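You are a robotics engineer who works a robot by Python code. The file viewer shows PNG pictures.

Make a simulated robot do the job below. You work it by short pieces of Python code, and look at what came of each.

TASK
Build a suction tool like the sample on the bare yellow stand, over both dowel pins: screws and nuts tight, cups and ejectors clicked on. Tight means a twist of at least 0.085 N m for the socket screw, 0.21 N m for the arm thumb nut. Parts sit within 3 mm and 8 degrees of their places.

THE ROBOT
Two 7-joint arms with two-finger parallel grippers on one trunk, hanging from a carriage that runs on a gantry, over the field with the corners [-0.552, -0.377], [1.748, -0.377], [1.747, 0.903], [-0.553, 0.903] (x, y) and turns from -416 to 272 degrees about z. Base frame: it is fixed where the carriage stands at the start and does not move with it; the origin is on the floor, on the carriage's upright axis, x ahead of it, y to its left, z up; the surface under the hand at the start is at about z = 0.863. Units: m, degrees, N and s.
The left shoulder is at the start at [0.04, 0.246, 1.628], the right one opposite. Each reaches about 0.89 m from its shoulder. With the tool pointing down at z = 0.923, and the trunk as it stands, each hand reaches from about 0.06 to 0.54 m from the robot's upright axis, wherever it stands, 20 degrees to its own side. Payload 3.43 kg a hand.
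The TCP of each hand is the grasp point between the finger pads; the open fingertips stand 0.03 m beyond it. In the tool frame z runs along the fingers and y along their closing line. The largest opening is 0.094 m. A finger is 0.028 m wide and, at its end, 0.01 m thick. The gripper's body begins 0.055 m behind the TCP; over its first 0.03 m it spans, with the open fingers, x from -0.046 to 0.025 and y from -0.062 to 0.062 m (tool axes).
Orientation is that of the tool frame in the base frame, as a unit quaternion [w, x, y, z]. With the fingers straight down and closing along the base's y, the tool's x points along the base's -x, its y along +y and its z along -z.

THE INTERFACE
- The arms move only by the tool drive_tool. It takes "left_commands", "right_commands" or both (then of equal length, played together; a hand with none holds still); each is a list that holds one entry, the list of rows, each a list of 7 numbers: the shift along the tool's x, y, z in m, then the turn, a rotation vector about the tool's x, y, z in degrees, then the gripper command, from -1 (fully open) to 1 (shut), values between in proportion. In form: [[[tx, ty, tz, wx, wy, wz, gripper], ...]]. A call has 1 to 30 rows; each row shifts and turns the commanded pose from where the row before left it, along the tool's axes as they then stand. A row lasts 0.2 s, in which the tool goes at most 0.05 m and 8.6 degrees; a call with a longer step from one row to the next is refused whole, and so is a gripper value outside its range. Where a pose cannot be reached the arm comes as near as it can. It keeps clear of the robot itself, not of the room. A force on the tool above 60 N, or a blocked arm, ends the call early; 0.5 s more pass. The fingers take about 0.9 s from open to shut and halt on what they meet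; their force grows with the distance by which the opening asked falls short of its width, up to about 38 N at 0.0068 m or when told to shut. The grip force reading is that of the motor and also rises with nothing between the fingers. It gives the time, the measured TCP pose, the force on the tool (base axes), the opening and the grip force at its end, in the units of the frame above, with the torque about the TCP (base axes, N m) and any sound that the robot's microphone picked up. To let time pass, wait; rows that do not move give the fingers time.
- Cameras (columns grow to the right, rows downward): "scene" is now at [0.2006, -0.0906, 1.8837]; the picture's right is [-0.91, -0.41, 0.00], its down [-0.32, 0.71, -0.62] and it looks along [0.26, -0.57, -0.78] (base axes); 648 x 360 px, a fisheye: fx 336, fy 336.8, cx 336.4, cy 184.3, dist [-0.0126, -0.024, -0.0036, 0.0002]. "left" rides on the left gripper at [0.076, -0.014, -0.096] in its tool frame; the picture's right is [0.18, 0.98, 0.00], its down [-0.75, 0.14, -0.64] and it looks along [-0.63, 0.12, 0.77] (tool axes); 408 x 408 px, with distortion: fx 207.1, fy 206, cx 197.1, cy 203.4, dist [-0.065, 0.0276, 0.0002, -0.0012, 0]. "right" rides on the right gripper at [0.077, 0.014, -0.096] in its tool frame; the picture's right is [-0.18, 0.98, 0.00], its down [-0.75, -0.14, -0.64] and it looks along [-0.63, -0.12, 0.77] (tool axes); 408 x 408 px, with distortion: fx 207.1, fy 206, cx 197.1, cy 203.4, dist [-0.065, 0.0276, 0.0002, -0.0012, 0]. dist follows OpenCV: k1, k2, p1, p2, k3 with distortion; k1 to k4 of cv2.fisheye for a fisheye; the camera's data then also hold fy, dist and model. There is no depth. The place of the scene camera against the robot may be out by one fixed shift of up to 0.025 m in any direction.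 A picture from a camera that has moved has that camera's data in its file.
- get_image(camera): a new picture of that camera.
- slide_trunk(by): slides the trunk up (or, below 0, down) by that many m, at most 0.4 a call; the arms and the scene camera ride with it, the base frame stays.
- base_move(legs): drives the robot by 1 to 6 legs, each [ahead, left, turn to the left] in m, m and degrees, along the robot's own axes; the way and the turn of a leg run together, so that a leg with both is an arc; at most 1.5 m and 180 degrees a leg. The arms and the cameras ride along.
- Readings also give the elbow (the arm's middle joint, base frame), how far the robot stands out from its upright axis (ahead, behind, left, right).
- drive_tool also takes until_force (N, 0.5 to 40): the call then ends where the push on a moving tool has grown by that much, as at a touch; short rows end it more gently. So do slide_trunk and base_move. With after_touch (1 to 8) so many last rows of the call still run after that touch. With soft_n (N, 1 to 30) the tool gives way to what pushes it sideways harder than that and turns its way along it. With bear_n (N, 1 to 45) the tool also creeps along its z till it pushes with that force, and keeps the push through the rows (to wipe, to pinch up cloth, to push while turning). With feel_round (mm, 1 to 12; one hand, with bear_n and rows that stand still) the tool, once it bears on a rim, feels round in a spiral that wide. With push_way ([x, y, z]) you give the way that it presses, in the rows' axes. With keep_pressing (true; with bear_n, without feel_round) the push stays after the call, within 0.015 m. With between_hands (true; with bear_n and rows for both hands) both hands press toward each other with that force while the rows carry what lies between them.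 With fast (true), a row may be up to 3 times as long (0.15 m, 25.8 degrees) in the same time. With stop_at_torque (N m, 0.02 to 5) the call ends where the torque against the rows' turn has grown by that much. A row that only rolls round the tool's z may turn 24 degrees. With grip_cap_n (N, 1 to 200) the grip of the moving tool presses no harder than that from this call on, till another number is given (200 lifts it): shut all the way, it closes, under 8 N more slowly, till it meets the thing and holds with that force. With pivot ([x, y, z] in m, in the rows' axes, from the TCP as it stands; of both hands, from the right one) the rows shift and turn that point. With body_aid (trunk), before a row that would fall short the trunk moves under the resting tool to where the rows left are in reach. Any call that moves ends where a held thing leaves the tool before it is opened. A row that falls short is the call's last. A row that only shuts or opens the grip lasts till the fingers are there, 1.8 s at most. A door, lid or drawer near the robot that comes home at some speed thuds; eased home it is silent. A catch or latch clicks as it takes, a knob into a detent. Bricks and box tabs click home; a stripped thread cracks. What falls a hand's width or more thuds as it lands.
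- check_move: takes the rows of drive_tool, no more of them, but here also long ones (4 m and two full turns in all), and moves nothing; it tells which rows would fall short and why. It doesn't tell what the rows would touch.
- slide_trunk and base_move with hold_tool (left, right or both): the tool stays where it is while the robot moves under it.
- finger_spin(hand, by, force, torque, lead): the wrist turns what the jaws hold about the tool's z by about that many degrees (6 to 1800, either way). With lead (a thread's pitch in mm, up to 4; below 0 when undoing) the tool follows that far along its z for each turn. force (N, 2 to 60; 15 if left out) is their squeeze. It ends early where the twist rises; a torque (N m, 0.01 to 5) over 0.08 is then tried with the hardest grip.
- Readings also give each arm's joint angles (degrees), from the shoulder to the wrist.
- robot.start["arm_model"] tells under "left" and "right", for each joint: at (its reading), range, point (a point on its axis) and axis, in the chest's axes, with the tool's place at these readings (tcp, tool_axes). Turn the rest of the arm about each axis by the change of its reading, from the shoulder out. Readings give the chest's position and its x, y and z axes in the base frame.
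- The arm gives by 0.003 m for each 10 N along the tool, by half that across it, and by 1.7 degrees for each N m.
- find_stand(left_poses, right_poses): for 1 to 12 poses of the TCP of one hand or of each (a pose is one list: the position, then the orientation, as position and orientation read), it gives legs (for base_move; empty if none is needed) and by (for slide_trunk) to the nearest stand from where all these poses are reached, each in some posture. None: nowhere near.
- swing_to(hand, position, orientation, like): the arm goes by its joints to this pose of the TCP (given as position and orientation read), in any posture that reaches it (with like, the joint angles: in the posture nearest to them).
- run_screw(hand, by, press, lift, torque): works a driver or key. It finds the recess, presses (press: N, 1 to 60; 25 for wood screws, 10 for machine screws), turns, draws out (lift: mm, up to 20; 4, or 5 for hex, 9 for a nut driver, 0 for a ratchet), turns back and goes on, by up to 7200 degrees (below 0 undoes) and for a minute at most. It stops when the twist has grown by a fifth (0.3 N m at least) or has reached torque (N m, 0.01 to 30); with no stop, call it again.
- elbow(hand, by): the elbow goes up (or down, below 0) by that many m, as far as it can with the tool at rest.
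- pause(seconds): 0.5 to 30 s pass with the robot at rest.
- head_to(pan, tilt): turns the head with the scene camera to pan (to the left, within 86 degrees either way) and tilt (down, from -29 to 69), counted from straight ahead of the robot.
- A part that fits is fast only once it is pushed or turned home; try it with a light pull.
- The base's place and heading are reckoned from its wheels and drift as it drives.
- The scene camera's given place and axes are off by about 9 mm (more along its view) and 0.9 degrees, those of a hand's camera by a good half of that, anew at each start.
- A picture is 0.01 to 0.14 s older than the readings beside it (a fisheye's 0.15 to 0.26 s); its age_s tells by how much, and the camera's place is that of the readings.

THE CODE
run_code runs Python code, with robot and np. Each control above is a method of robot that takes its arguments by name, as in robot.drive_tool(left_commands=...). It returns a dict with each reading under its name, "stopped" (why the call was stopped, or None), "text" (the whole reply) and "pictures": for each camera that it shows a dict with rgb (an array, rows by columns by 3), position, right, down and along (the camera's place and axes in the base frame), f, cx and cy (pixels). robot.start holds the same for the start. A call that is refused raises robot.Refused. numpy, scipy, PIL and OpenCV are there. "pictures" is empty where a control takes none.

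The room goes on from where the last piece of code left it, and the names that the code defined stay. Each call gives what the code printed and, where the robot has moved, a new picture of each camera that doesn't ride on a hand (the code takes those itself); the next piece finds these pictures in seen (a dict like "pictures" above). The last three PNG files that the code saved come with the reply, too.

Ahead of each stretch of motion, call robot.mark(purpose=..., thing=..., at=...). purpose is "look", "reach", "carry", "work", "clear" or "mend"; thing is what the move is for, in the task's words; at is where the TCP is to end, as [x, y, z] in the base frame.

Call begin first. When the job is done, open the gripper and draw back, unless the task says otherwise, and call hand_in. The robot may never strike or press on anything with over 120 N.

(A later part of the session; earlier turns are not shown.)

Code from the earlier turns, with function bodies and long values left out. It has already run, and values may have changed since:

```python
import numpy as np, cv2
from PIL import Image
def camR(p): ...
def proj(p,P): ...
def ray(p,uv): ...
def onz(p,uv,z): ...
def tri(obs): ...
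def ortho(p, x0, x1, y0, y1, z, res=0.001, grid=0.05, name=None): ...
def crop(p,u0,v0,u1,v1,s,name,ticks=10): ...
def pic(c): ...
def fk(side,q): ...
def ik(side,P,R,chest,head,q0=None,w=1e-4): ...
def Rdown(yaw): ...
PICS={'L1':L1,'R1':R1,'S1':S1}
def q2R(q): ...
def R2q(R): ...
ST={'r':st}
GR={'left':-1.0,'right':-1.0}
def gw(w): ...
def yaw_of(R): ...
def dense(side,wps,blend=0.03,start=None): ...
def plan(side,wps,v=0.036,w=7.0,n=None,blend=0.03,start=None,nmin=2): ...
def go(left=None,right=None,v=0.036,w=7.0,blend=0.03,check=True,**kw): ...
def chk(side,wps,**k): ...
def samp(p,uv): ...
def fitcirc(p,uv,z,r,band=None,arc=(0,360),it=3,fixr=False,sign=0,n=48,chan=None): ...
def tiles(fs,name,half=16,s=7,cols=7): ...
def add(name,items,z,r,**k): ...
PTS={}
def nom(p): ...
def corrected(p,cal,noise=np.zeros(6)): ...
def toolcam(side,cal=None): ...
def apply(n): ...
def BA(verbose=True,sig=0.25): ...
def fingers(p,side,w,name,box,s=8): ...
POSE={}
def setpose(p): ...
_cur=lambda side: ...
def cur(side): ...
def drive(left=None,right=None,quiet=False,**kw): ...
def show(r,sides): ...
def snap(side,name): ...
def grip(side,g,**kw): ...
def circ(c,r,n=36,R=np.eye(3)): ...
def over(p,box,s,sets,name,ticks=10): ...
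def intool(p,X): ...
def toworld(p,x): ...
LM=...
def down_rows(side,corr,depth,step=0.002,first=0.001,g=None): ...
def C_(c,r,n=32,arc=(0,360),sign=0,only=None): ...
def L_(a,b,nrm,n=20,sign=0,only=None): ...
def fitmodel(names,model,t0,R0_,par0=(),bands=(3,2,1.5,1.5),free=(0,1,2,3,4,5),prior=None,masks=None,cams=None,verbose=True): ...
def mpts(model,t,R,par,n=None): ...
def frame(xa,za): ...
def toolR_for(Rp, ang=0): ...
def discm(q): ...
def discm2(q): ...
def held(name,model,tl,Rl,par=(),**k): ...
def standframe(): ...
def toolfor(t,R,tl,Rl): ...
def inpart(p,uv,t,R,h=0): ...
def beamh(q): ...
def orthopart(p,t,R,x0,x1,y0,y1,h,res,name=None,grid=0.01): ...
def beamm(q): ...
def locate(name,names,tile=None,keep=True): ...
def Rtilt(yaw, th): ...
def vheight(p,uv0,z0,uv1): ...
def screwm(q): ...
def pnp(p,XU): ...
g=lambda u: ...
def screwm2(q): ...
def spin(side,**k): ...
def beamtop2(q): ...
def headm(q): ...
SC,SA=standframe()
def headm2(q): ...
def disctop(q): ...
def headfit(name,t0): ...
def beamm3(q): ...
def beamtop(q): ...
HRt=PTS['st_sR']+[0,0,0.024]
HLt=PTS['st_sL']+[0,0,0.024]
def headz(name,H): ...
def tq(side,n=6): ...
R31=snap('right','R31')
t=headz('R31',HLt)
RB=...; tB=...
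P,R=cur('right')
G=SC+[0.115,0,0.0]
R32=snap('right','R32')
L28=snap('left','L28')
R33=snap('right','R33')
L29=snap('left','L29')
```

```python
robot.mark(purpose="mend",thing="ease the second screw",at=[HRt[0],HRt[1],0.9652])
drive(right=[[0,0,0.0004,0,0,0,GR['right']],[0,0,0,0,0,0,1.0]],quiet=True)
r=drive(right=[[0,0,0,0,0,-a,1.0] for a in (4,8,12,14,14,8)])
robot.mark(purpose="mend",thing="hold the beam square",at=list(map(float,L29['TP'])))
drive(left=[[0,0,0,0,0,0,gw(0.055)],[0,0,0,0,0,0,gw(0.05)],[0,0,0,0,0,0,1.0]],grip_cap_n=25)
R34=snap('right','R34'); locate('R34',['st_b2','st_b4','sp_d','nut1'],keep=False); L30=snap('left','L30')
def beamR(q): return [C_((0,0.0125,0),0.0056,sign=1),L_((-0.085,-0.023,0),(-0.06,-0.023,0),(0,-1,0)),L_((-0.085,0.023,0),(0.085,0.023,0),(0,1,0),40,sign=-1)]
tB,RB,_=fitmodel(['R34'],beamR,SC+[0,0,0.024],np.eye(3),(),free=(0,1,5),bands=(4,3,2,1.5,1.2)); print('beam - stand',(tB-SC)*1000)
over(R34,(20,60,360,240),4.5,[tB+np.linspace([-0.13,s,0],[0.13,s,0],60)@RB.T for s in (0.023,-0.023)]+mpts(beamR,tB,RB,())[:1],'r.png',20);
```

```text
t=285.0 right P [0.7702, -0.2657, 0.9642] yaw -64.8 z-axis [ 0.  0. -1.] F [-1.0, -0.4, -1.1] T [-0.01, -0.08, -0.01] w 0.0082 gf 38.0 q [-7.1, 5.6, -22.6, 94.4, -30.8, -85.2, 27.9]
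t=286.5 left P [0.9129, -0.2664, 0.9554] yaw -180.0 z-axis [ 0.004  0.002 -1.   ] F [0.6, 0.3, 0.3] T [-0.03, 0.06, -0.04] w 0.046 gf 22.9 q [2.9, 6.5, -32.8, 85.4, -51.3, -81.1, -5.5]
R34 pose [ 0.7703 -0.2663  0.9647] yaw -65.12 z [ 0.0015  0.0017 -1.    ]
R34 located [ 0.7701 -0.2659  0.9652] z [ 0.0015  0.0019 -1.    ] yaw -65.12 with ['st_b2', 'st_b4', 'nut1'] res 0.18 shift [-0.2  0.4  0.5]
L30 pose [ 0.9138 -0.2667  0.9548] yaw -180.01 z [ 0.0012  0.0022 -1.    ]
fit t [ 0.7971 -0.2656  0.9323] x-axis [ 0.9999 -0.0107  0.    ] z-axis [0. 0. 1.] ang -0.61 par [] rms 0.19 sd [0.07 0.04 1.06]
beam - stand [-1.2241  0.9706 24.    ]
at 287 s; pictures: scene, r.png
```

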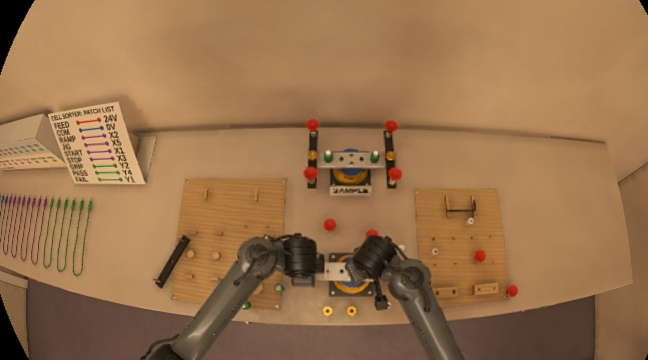

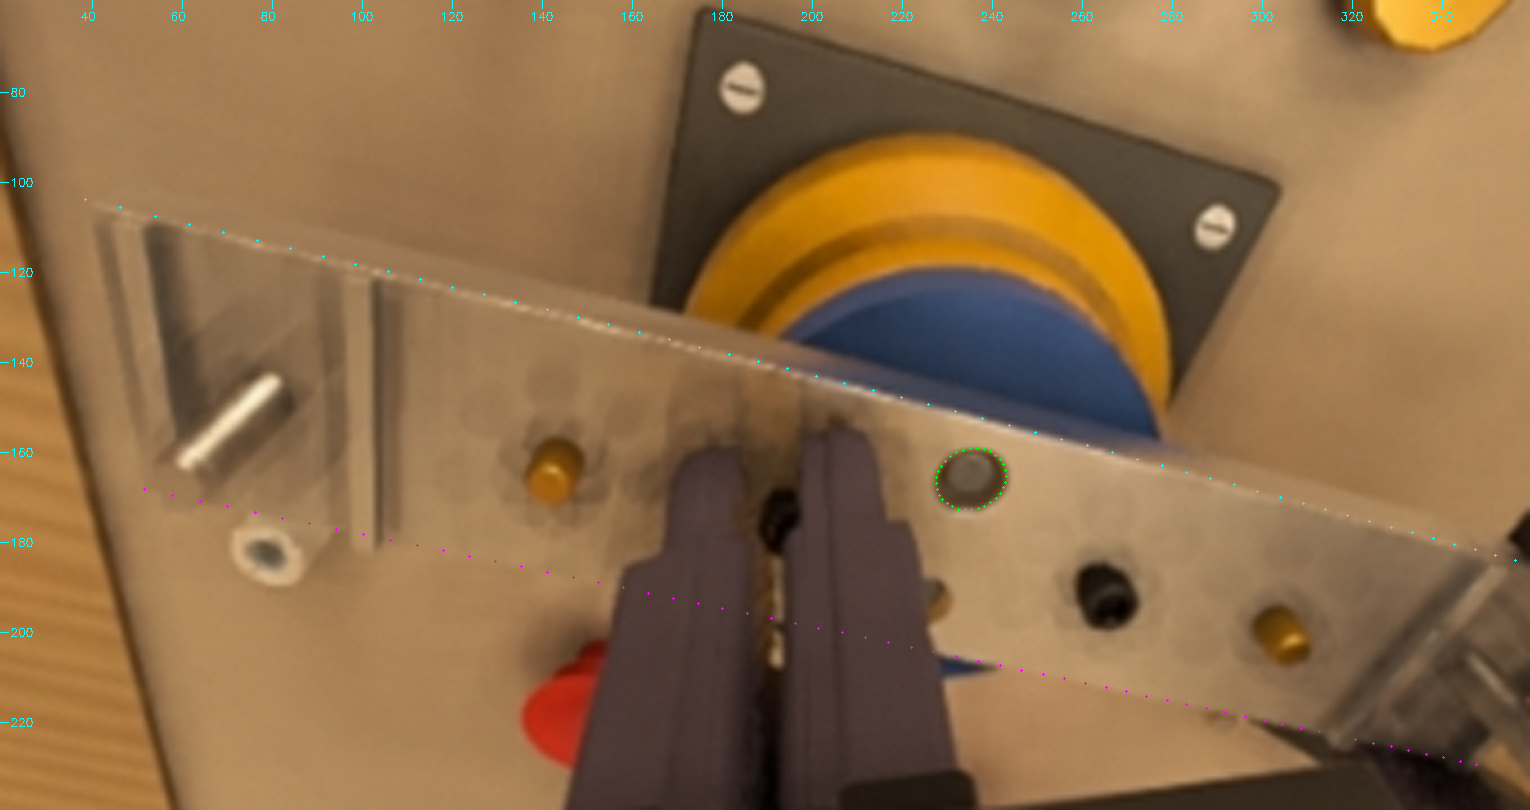

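```python
drive(left=[[0.0006,0,0,0,0,-0.35,1.0],[0.0005,0,0,0,0,-0.3,1.0]])
R35=snap('right','R35'); locate('R35',['st_b2','st_b4','nut1'],keep=False)
tB,RB,_=fitmodel(['R35'],beamR,tB,RB,(),free=(0,1,5),bands=(3,2,1.5,1.2)); print('beam - stand',(tB-SC)*1000)
```

```text
t=287.2 left P [0.9136, -0.2671, 0.9553] yaw -179.5 z-axis [ 0.  0. -1.] F [-0.6, 0.4, -0.1] T [0.07, 0.05, -0.07] w 0.0458 gf 22.3 q [2.7, 6.6, -32.7, 85.6, -51.2, -81.0, -5.2]
R35 pose [ 0.7703 -0.2662  0.9646] yaw -65.13 z [ 0.0016  0.0014 -1.    ]
R35 located [ 0.7701 -0.2659  0.9652] z [ 0.0015  0.0015 -1.    ] yaw -65.13 with ['st_b2', 'st_b4', 'nut1'] res 0.2 shift [-0.3  0.3  0.6]
fit t [ 0.7976 -0.2661  0.9323] x-axis [ 1.     -0.0036  0.    ] z-axis [0. 0. 1.] ang -0.20 par [] rms 0.18 sd [0.08 0.04 1.08]
beam - stand [-0.7075  0.4653 24.    ]
at 287 s; pictures: scene
```

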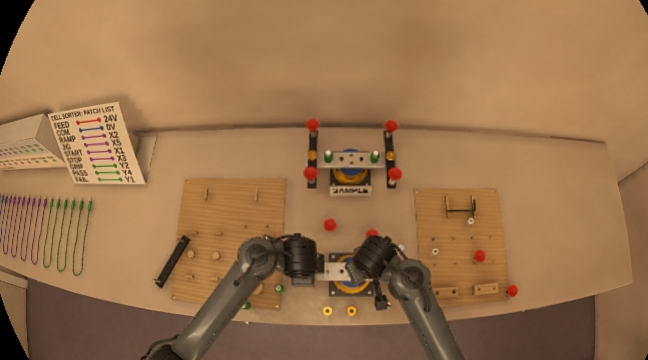

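```python
robot.mark(purpose="work",thing="tighten the second socket screw",at=[HRt[0],HRt[1],0.9652])
r=drive(right=[[0,0,0,0,0,a,1.0] for a in (4,8,8,8,8,6)]+[[0,0,0,0,0,4,1.0]]*13,stop_at_torque=0.16)
R36=snap('right','R36'); locate('R36',['st_b2','st_b4','nut1','sp_d'],keep=False)
tB,RB,_=fitmodel(['R36'],beamR,tB,RB,(),free=(0,1,5),bands=(3,2,1.5,1.2)); print('beam - stand',(tB-SC)*1000)
```

```text
t=291.2 right P [0.7711, -0.266, 0.964] yaw -158.8 z-axis [-0.002 -0.002 -1.   ] F [2.1, -2.8, 0.5] T [-0.18, -0.11, 0.09] w 0.0082 gf 38.3 q [-9.2, 3.8, -29.6, 95.5, 17.0, -85.3, 80.8]
R36 pose [ 0.7717 -0.2658  0.9652] yaw -158.75 z [-0.001  -0.0003 -1.    ]
R36 located [ 0.7707 -0.2671  0.9642] z [-0.0003 -0.0009 -1.    ] yaw -158.39 with ['st_b2', 'st_b4', 'nut1', 'sp_d'] res 0.45 shift [-1.2 -0.7 -0.9]
fit t [ 0.7982 -0.2674  0.9323] x-axis [ 0.9999 -0.0133  0.    ] z-axis [0. 0. 1.] ang -0.76 par [] rms 0.18 sd [0.08 0.04 1.5 ]
beam - stand [-0.1238 -0.7864 24.    ]
at 291 s; pictures: scene
```

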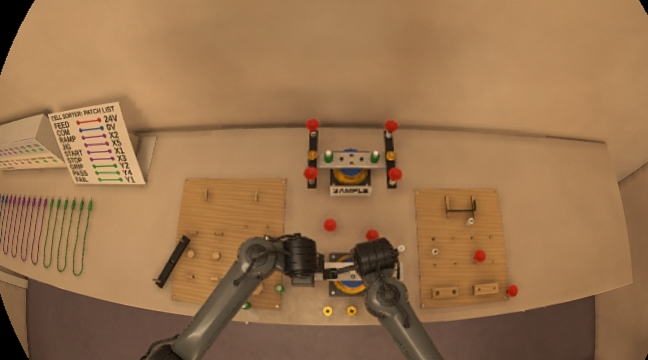

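```python
tq('right',5)
a=crop(R36,165,150,225,200,14,None); Image.fromarray(np.clip(255*(a/255.)**0.6,0,255).astype(np.uint8)).save('r.png')
over(R36,(0,0,408,300),3.5,[tB+np.linspace([-0.13,s,0],[0.13,s,0],60)@RB.T for s in (0.023,-0.023)]+[circ(PTS[k],0.004,16) for k in ('st_b2','st_b4','nut1','sp_d')],'r2.png',20);
print(ST['r']['left_wrist_force'],ST['r']['left_torque'],ST['r']['left_position'])
```

```text
torque [-0.01  -0.058  0.048] each z [0.08, 0.02, 0.04, 0.04, 0.06] force [ 3.16 -3.62 -0.34]
[-2.1, 1.7, 0.6] [0.07, -0.03, -0.27] [0.9124, -0.267, 0.9548]
at 293 s; pictures: scene, r.png, r2.png
```

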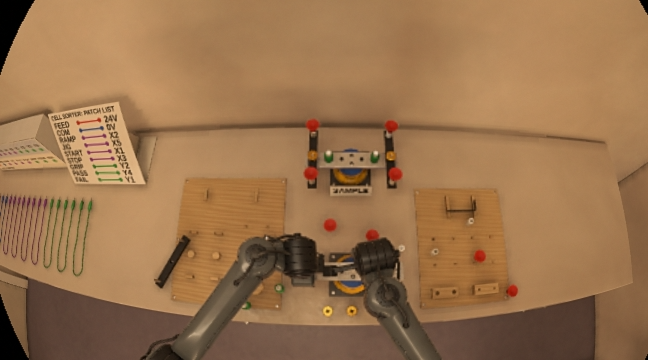

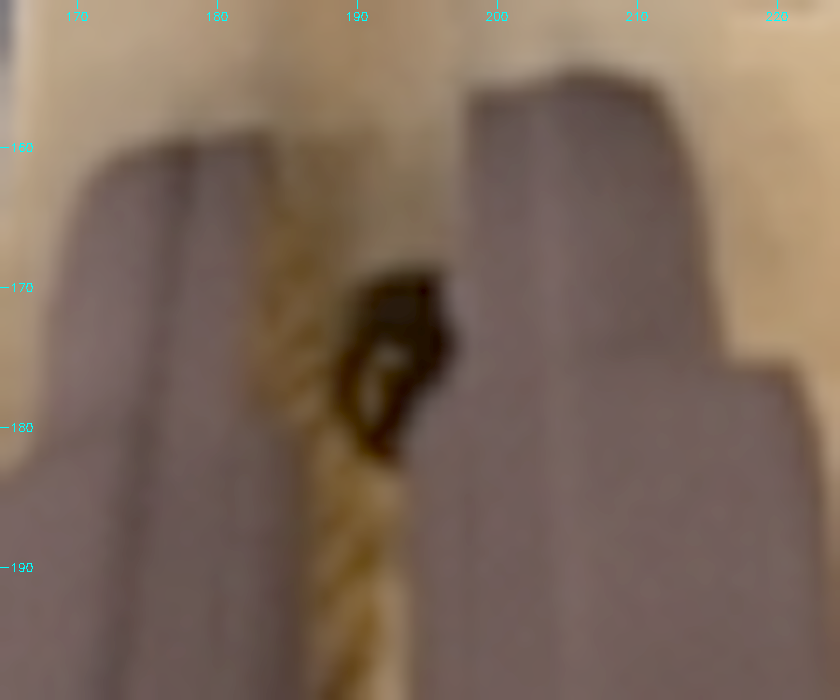

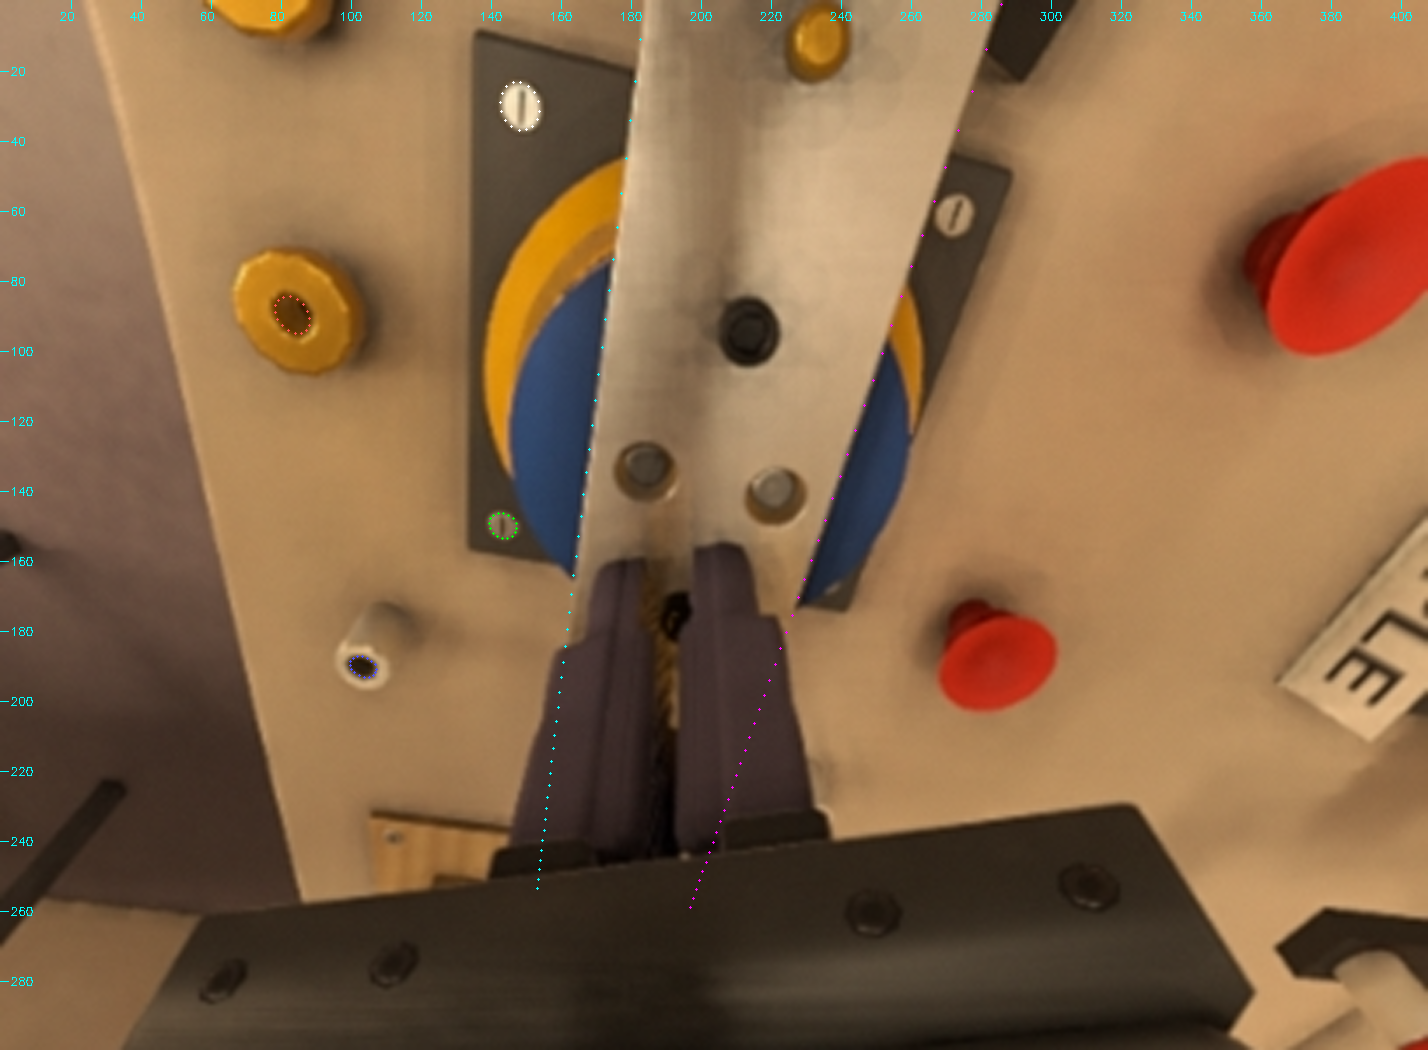

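```python
grip('right',gw(0.017))
R37=snap('right','R37'); locate('R37',['st_b2','st_b3','st_b4','nut1','sp_d','cup790'],keep=False)
t=headz('R37',HRt)
go(right=[((HRt[0],HRt[1],0.9652),Rdown(-95))],w=8)
R38=snap('right','R38'); locate('R38',['st_b2','st_b4','nut1','sp_d'],keep=False); t=headz('R38',HRt)
print('beam top in right tool',intool(R38,HRt)*1000)
tB,RB,_=fitmodel(['R38'],beamR,tB,RB,(),free=(0,1,5),bands=(3,2,1.5,1.2)); print('beam - stand',(tB-SC)*1000)
print(ST['r']['left_wrist_force'],ST['r']['left_torque'],ST['r']['left_position'])
ims=[np.clip(255*(crop(p,180,160,210,190,20,None)/255.)**0.45,0,255).astype(np.uint8) for p in (R37,R38)]
Image.fromarray(np.hstack(ims)).save('r.png')
```

```text
t=294.0 right P [0.7709, -0.2656, 0.9638] yaw -159.4 z-axis [ 0.003 -0.004 -1.   ] F [-0.5, -0.3, 0.2] T [0.03, -0.03, -0.01] w 0.0172 gf 0.1 q [-9.4, 3.6, -29.4, 95.5, 17.1, -85.1, 80.9]
R37 pose [ 0.7712 -0.2654  0.965 ] yaw -159.43 z [ 0.0022 -0.0024 -1.    ]
R37 located [ 0.7707 -0.2662  0.9643] z [ 0.0022 -0.0035 -1.    ] yaw -159.35 with ['st_b2', 'st_b3', 'st_b4', 'nut1', 'sp_d', 'cup790'] res 0.23 shift [-0.5 -0.6 -0.7]
head top over beam [0.     0.     5.3661] head height [5.2935]
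t=296.4 right P [0.7689, -0.266, 0.9654] yaw -94.8 z-axis [-0.004  0.002 -1.   ] F [-0.1, 0.8, 0.1] T [0.01, -0.01, -0.01] w 0.0172 gf 0.1 q [-8.7, 5.3, -25.0, 95.8, -12.8, -85.8, 42.1]
R38 pose [ 0.7689 -0.2652  0.9656] yaw -94.68 z [-0.0045  0.0025 -1.    ]
R38 located [ 0.7697 -0.2657  0.9659] z [-0.0038  0.0021 -1.    ] yaw -94.76 with ['st_b2', 'st_b4', 'sp_d'] res 0.17 shift [ 0.9 -0.4  0.3]
head top over beam [0.     0.     5.7123] head height [5.6797]
beam top in right tool [-0.8879  0.8252 33.5862]
fit t [ 0.7983 -0.2666  0.9323] x-axis [ 1.     -0.0038  0.    ] z-axis [0. 0. 1.] ang -0.22 par [] rms 0.18 sd [0.07 0.04 0.99]
beam - stand [-0.0023 -0.0144 24.    ]
[0.7, 0.9, 0.9] [0.04, -0.07, -0.27] [0.9124, -0.2667, 0.9549]
at 296 s; pictures: scene, r.png
```

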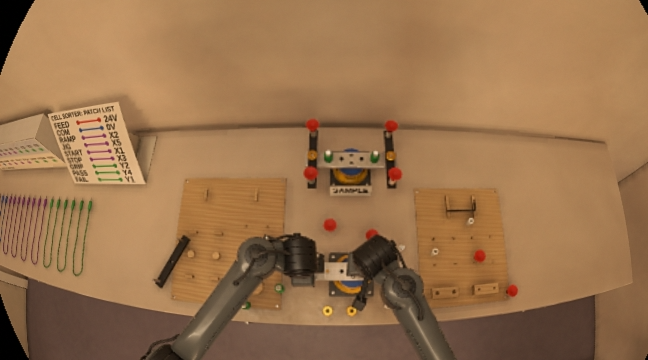

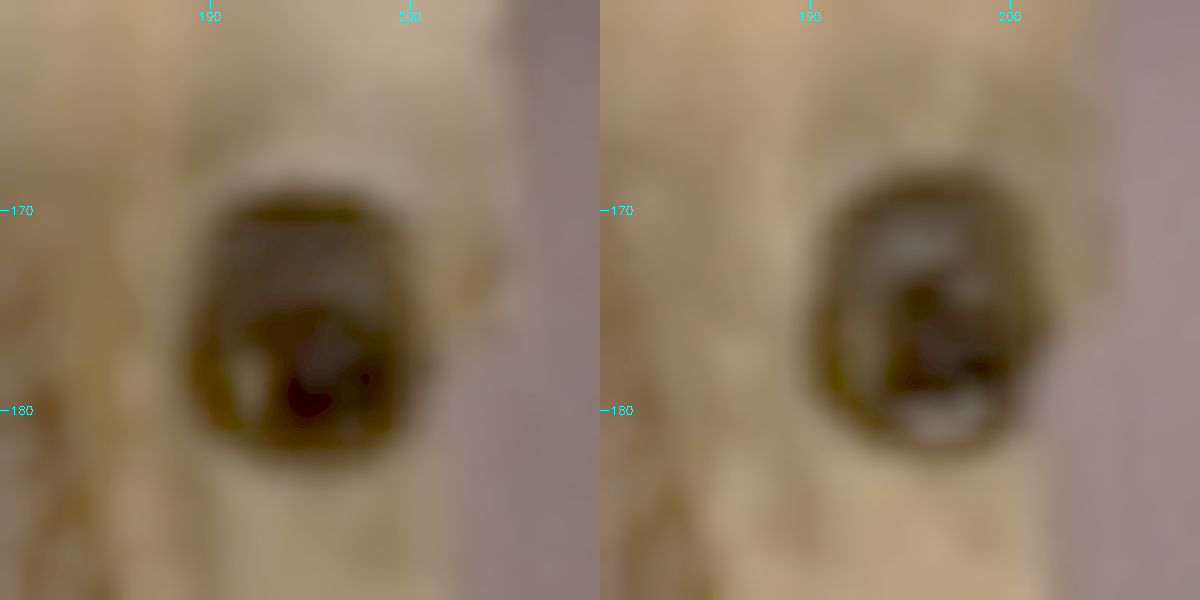

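```python
drive(right=[[-0.0008,0.0007,0.0007,0,0,0,GR['right']],[0,0,0,0,0,0,1.0]])
r=drive(right=[[0,0,0,0,0,3,1.0]]*16,stop_at_torque=0.125)
```

```text
t=297.3 right P [0.7712, -0.267, 0.965] yaw -94.9 z-axis [-0.003  0.003 -1.   ] F [-0.1, 0.2, 1.4] T [0.02, -0.02, -0.02] w 0.0078 gf 38.2 q [-8.5, 5.2, -25.0, 95.7, -12.7, -85.9, 42.2]
t=298.3 right P [0.7712, -0.2671, 0.9651] yaw -98.2 z-axis [-0.001  0.004 -1.   ] F [-1.1, 0.1, 0.0] T [-0.05, 0.08, 0.02] w 0.0081 gf 37.4 q [-8.7, 5.0, -25.2, 95.8, -10.9, -85.9, 43.9]
  stopped: stopped in row 3 (right hand): the torque grew by the amount asked; the commanded pose is now the measured one | ['stopped in row 3 (right hand): the torque grew by the amount asked; the commanded pose is now the measured one']
at 298 s; pictures: scene
```

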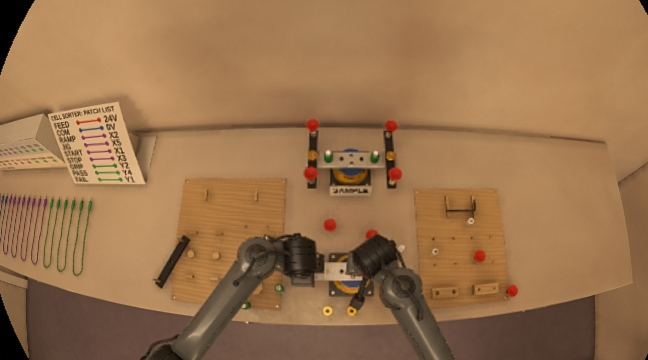

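```python
PL,RL=cur('left'); P,R=cur('right')
robot.mark(purpose="clear",thing="beam and second socket screw",at=[HRt[0],HRt[1],0.98])
drive(left=[[0,0,0,0,0,0,gw(0.062)]],right=[[0,0,0,0,0,0,gw(0.018)]],grip_cap_n=200,quiet=True); POSE['left']=(PL,RL); POSE['right']=(np.array([HRt[0],HRt[1],0.965]),R)
robot.mark(purpose="reach",thing="first socket screw (right hand), first arm (left hand)",at=[HLt[0],HLt[1],0.9665])
go(right=[((HRt[0],HRt[1],0.980),R),((HLt[0],HLt[1],0.980),Rdown(-92)),((HLt[0],HLt[1],0.9675),Rdown(-90))],left=[(PL+[0,0,0.045],RL),((1.07,-0.355,1.0),Rdown(-199),gw(0.044))],blend=0.006,v=0.022)
R39=snap('right','R39'); locate('R39',['st_b2','st_b4','nut1','sp_d'],keep=False); L31=snap('left','L31')
t=headz('R39',HLt); print('head in tool',intool(R39,t)*1000)
tB,RB,_=fitmodel(['R39'],lambda q:[C_((0,0.0125,0),0.0056,sign=1),L_((-0.085,-0.023,0),(-0.05,-0.023,0),(0,-1,0)),L_((0.06,-0.023,0),(0.085,-0.023,0),(0,-1,0),sign=-1),L_((-0.085,0.023,0),(0.085,0.023,0),(0,1,0),40,sign=-1)],tB,RB,(),free=(0,1,5),bands=(3,2,1.5,1.2)); print((tB-SC)*1000)
crop(L31,0,0,408,300,3.5,'l.png',20);
```

```text
t=302.4 left P [1.0705, -0.3563, 1.0011] yaw -199.1 z-axis [-0.    -0.002 -1.   ] F [-0.9, 0.6, 0.1] T [0.01, -0.01, -0.02] w 0.0441 gf 0.1 q [4.6, -0.3, 5.7, 85.9, -68.5, -90.9, -45.4]
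t=302.4 right P [0.8256, -0.2675, 0.968] yaw -90.2 z-axis [ 0.001  0.004 -1.   ] F [-0.2, 0.3, -0.2] T [-0.01, 0.03, 0.04] w 0.0177 gf 0.0 q [-4.0, 3.4, -33.3, 91.5, -11.4, -86.3, 44.1]
R39 pose [ 0.8267 -0.267   0.9681] yaw -90.03 z [ 0.0002  0.004  -1.    ]
R39 located [ 0.8267 -0.2671  0.9681] z [ 0.0006  0.004  -1.    ] yaw -90.04 with ['st_b2', 'st_b4', 'nut1', 'sp_d'] res 0.15 shift [-0.  -0.1  0. ]
L31 pose [ 1.0713 -0.355   1.0002] yaw -199.12 z [ 0.0032 -0.0024 -1.    ]
head top over beam [0.     0.     7.5231] head height [5.824]
head in tool [ 0.4167 -0.3711 28.3076]
fit t [ 0.7982 -0.2665  0.9323] x-axis [ 1.     -0.0022  0.    ] z-axis [0. 0. 1.] ang -0.13 par [] rms 0.20 sd [0.07 0.04 0.76]
[-0.1549  0.1022 24.    ]
at 302 s; pictures: scene, l.png
```

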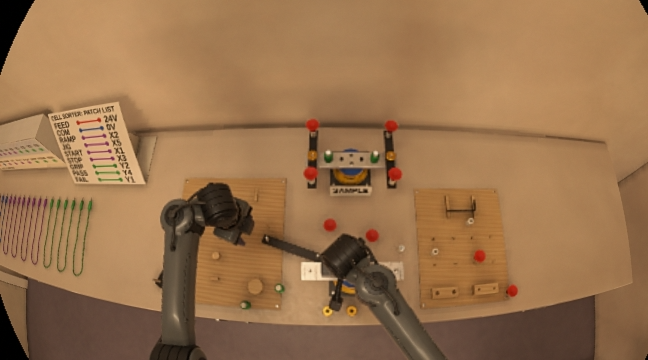

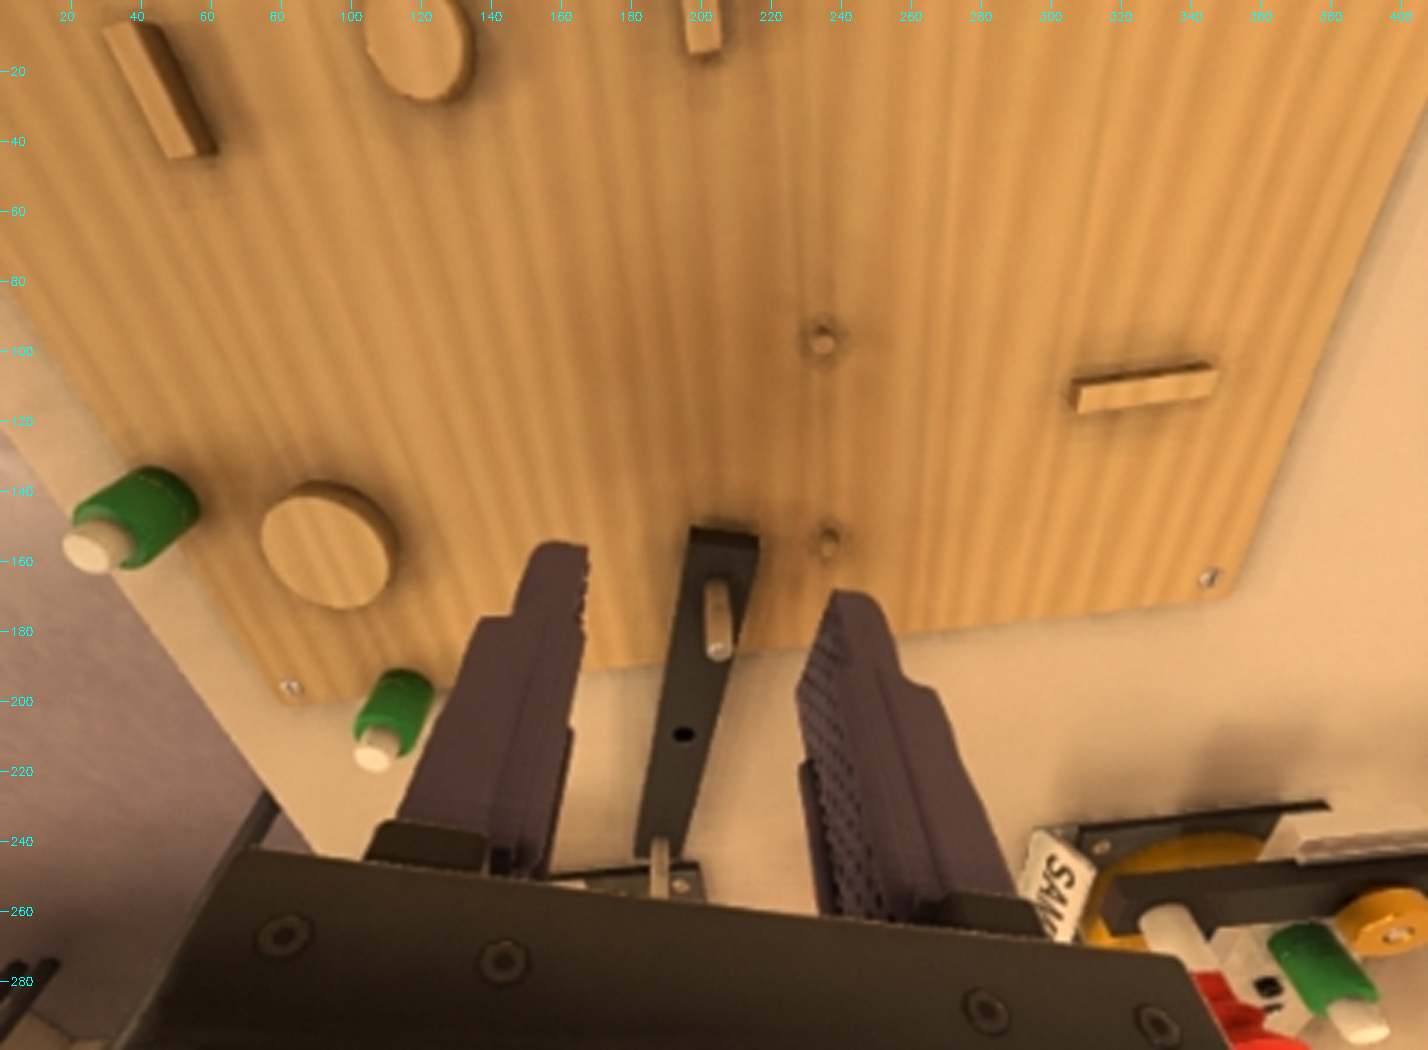

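```python
robot.mark(purpose="work",thing="first socket screw, run it in and tighten",at=[HLt[0],HLt[1],0.966])
drive(right=[[0.0003,-0.0003,0.0013,0,0,0,GR['right']],[0,0,0,0,0,0,1.0]],quiet=True)
r=drive(right=[[0,0,0,0,0,3,1.0]]*4+[[0,0,0,0,0,8,1.0]]*4,stop_at_torque=0.125)
r=spin('right',by=900,force=15,torque=0.12,lead=0.1)
R40=snap('right','R40'); locate('R40',['st_b1','st_b2','st_b3','st_b4','nut1','sp_d','cup790','cup900'],'t.png',keep=False)
t=headz('R40',HLt); print('head in tool',intool(R40,t)*1000,'beam top in tool',intool(R40,HLt)*1000)
```

```text
t=305.4 right P [0.8264, -0.2675, 0.9683] yaw -134.3 z-axis [-0.006  0.004 -1.   ] F [-0.6, 0.5, -0.2] T [-0.02, -0.05, 0.03] w 0.0081 gf 38.2 q [-4.5, 2.7, -37.1, 91.3, 11.1, -86.2, 69.4]
t=359.6 right P [0.8257, -0.2669, 0.9667] yaw -57.9 z-axis [-0.001 -0.002 -1.   ] F [-0.3, 0.9, 0.3] T [-0.03, 0.02, -0.04] w 0.0157 gf 0.0 q [-2.5, 4.0, -31.7, 90.3, -27.7, -85.4, 26.5]
  stopped: the twist at the wrist rose to the torque asked for | ['fingers rolled: 695.0', 'strokes: 7', 'stopped: the twist at the wrist rose to the torque asked for']
R40 pose [ 0.8257 -0.2666  0.9674] yaw -57.84 z [ 0.0003 -0.0009 -1.    ]
R40 located [ 0.8265 -0.2667  0.9663] z [ 0.0012 -0.     -1.    ] yaw -57.82 with ['st_b2', 'st_b4', 'cup790', 'cup900'] res 0.17 shift [ 0.6 -0.2 -1.1]
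head top over beam [0.     0.     5.4016] head height [5.5422]
head in tool [ 0.1856 -0.1133 28.5816] beam top in tool [ 0.1889 -0.1186 33.9831]
at 360 s; pictures: scene, t.png
```

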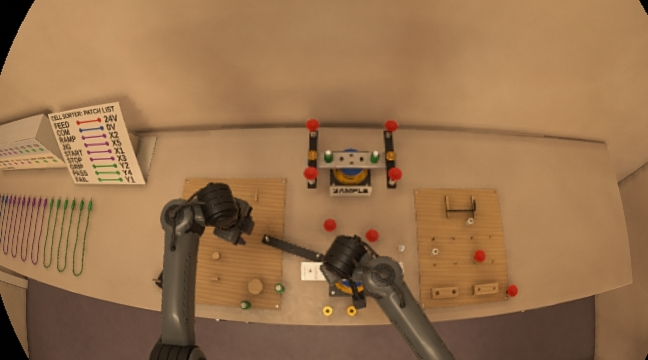

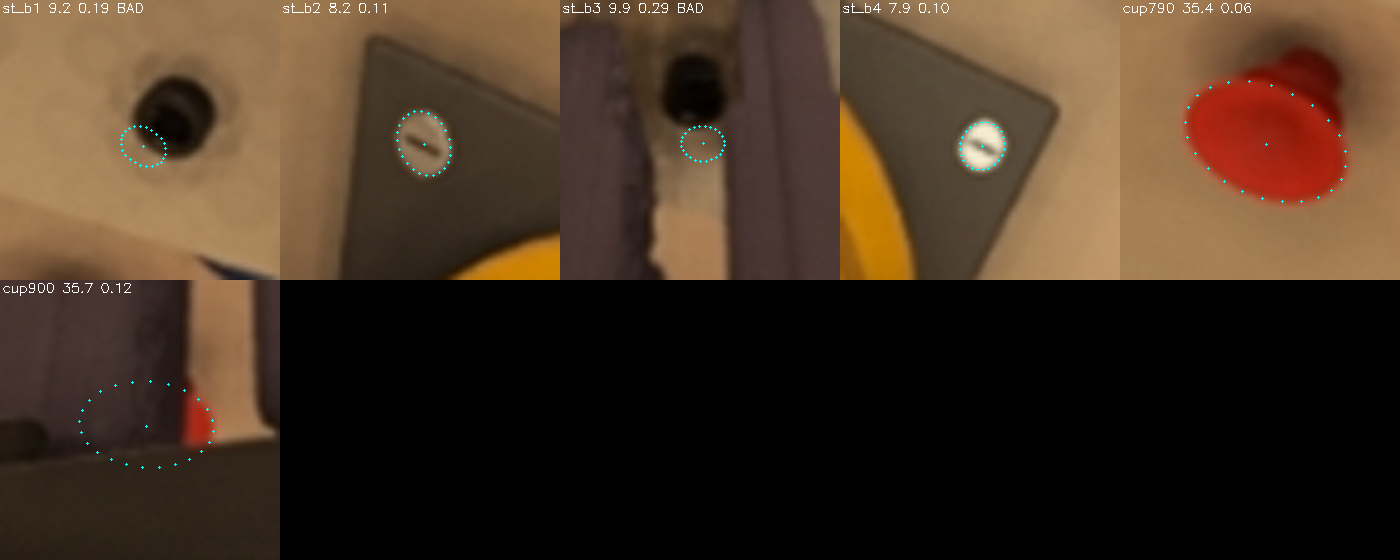

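```python
drive(right=[[0,0,0.0012,0,0,0,GR['right']],[0,0,0,0,0,0,1.0]])
r=drive(right=[[0,0,0,0,0,3,1.0]]*14,stop_at_torque=0.14)
```

```text
t=360.5 right P [0.8254, -0.267, 0.9657] yaw -57.9 z-axis [ 0.002 -0.001 -1.   ] F [-1.0, 0.3, -0.1] T [-0.02, 0.0, -0.01] w 0.0082 gf 38.2 q [-2.5, 4.0, -31.7, 90.1, -27.7, -85.2, 26.4]
t=364.8 right P [0.8254, -0.267, 0.9657] yaw -99.8 z-axis [-0.002 -0.004 -1.   ] F [0.4, 0.2, 0.9] T [-0.01, 0.0, 0.08] w 0.0087 gf 37.9 q [-4.2, 3.7, -34.7, 91.3, -6.3, -85.7, 50.0]
at 365 s; pictures: scene
```

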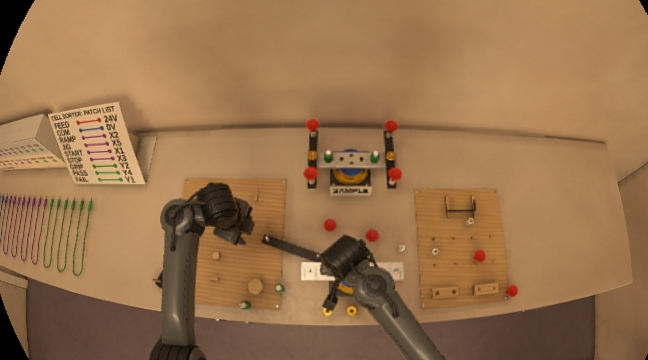

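```python
drive(right=[[0,0,0.0004,0,0,-0.2,1.0]],quiet=True)
tq('right',4)
r=drive(right=[[0,0,0,0,0,3,1.0]]*6,stop_at_torque=0.11)
```

```text
torque [-0.0075 -0.0475 -0.05  ] each z [-0.05, -0.08, -0.04, -0.03] force [-0.075  0.425  0.25 ]
t=369.8 right P [0.8253, -0.2671, 0.9657] yaw -117.1 z-axis [ 0.002 -0.003 -1.   ] F [0.2, -1.3, 0.1] T [-0.01, 0.01, -0.05] w 0.0081 gf 37.9 q [-4.7, 3.1, -35.5, 91.4, 2.3, -85.6, 59.4]
  stopped: stopped in row 6 (right hand): the torque grew by the amount asked; the commanded pose is now the measured one | ['stopped in row 6 (right hand): the torque grew by the amount asked; the commanded pose is now the measured one']
at 370 s; pictures: scene
```

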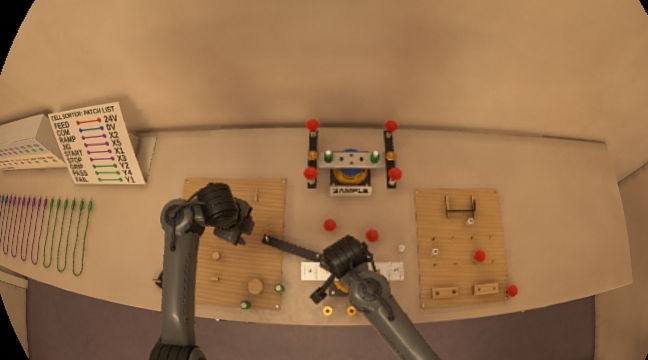

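```python
drive(right=[[0,0,0,0,0,0.2,1.0]],quiet=True)
Ts=[drive(right=[[0,0,0,0,0,0,1.0]],quiet=True)['right_torque'][2] for i in range(4)]; b=float(np.mean(Ts)); print(Ts,b)
r=drive(right=[[0,0,0,0,0,2.5,1.0]]*6,stop_at_torque=round(max(0.03,0.11-b),3))
```

```text
[0.0, 0.0, -0.02, 0.0] -0.005
t=372.1 right P [0.8252, -0.2672, 0.9657] yaw -119.1 z-axis [ 0.002 -0.003 -1.   ] F [0.1, 0.2, 0.7] T [-0.03, -0.01, -0.04] w 0.0081 gf 38.5 q [-4.7, 3.1, -35.7, 91.4, 3.4, -85.6, 60.5]
  stopped: stopped in row 3 (right hand): the torque grew by the amount asked; the commanded pose is now the measured one | ['stopped in row 3 (right hand): the torque grew by the amount asked; the commanded pose is now the measured one']
at 372 s; pictures: scene
```

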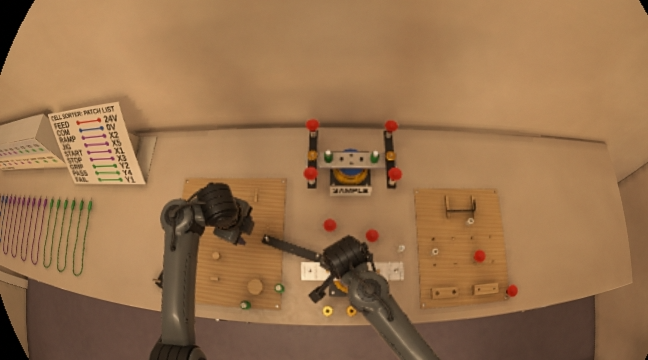

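```python
P,R=cur('right'); n2=PTS['nut2']
robot.mark(purpose="clear",thing="first socket screw",at=[P[0],P[1],0.985])
grip('right',gw(0.02),quiet=True); POSE['right']=(P,R)
robot.mark(purpose="reach",thing="first thumb nut",at=[n2[0],n2[1],0.896])
go(right=[(P+[0,0,0.025],R),((n2[0]-0.005,n2[1]-0.01,0.975),Rdown(-92),gw(0.044)),((n2[0],n2[1],0.93),Rdown(-90))],blend=0.012,v=0.025)
R41=snap('right','R41'); locate('R41',['nut1','st_b2','st_b4','sp_d'],keep=False)
f=fitcirc(R41,proj(R41,n2)[0],n2[2],0.0046,sign=1); print('nut2',f['c'],n2,f['r'])
over(R41,(120,90,280,220),7,[circ(f['c'],0.014),circ(f['c'],0.0046)],'r.png')
hA=PTS['armA_h']; pA=np.array([1.0248,-0.3557,0.913]); 
RA=frame(np.array([0.0664+0.002,-0.0215,0.0035]),(-0.05,0.016,1))
LM['bs3']=(0.004,-1)
Image.fromarray(np.vstack([orthopart(PICS[n],hA,RA,-0.11,0.11,-0.03,0.03,0,0.00016) for n in ('L28','L31','L11')])).save('a.png')
```

```text
t=375.2 right P [0.8617, -0.1661, 0.9302] yaw -89.7 z-axis [ 0.001 -0.001 -1.   ] F [0.2, -1.2, 0.2] T [-0.03, -0.01, -0.01] w 0.0442 gf 0.0 q [-7.6, 10.2, -50.8, 92.2, -3.1, -79.2, 53.5]
R41 pose [ 0.862  -0.1661  0.9291] yaw -89.72 z [ 0.0051 -0.0034 -1.    ]
R41 located [ 0.8621 -0.1661  0.9292] z [ 0.0056 -0.0041 -1.    ] yaw -89.71 with ['nut1', 'st_b2', 'st_b4', 'sp_d'] res 0.42 shift [0.1 0.  0.1]
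nut2 [ 0.8619 -0.1661  0.8741] [ 0.8618 -0.1674  0.8741] 0.0042953874952386135
at 375 s; pictures: scene, r.png, a.png
```

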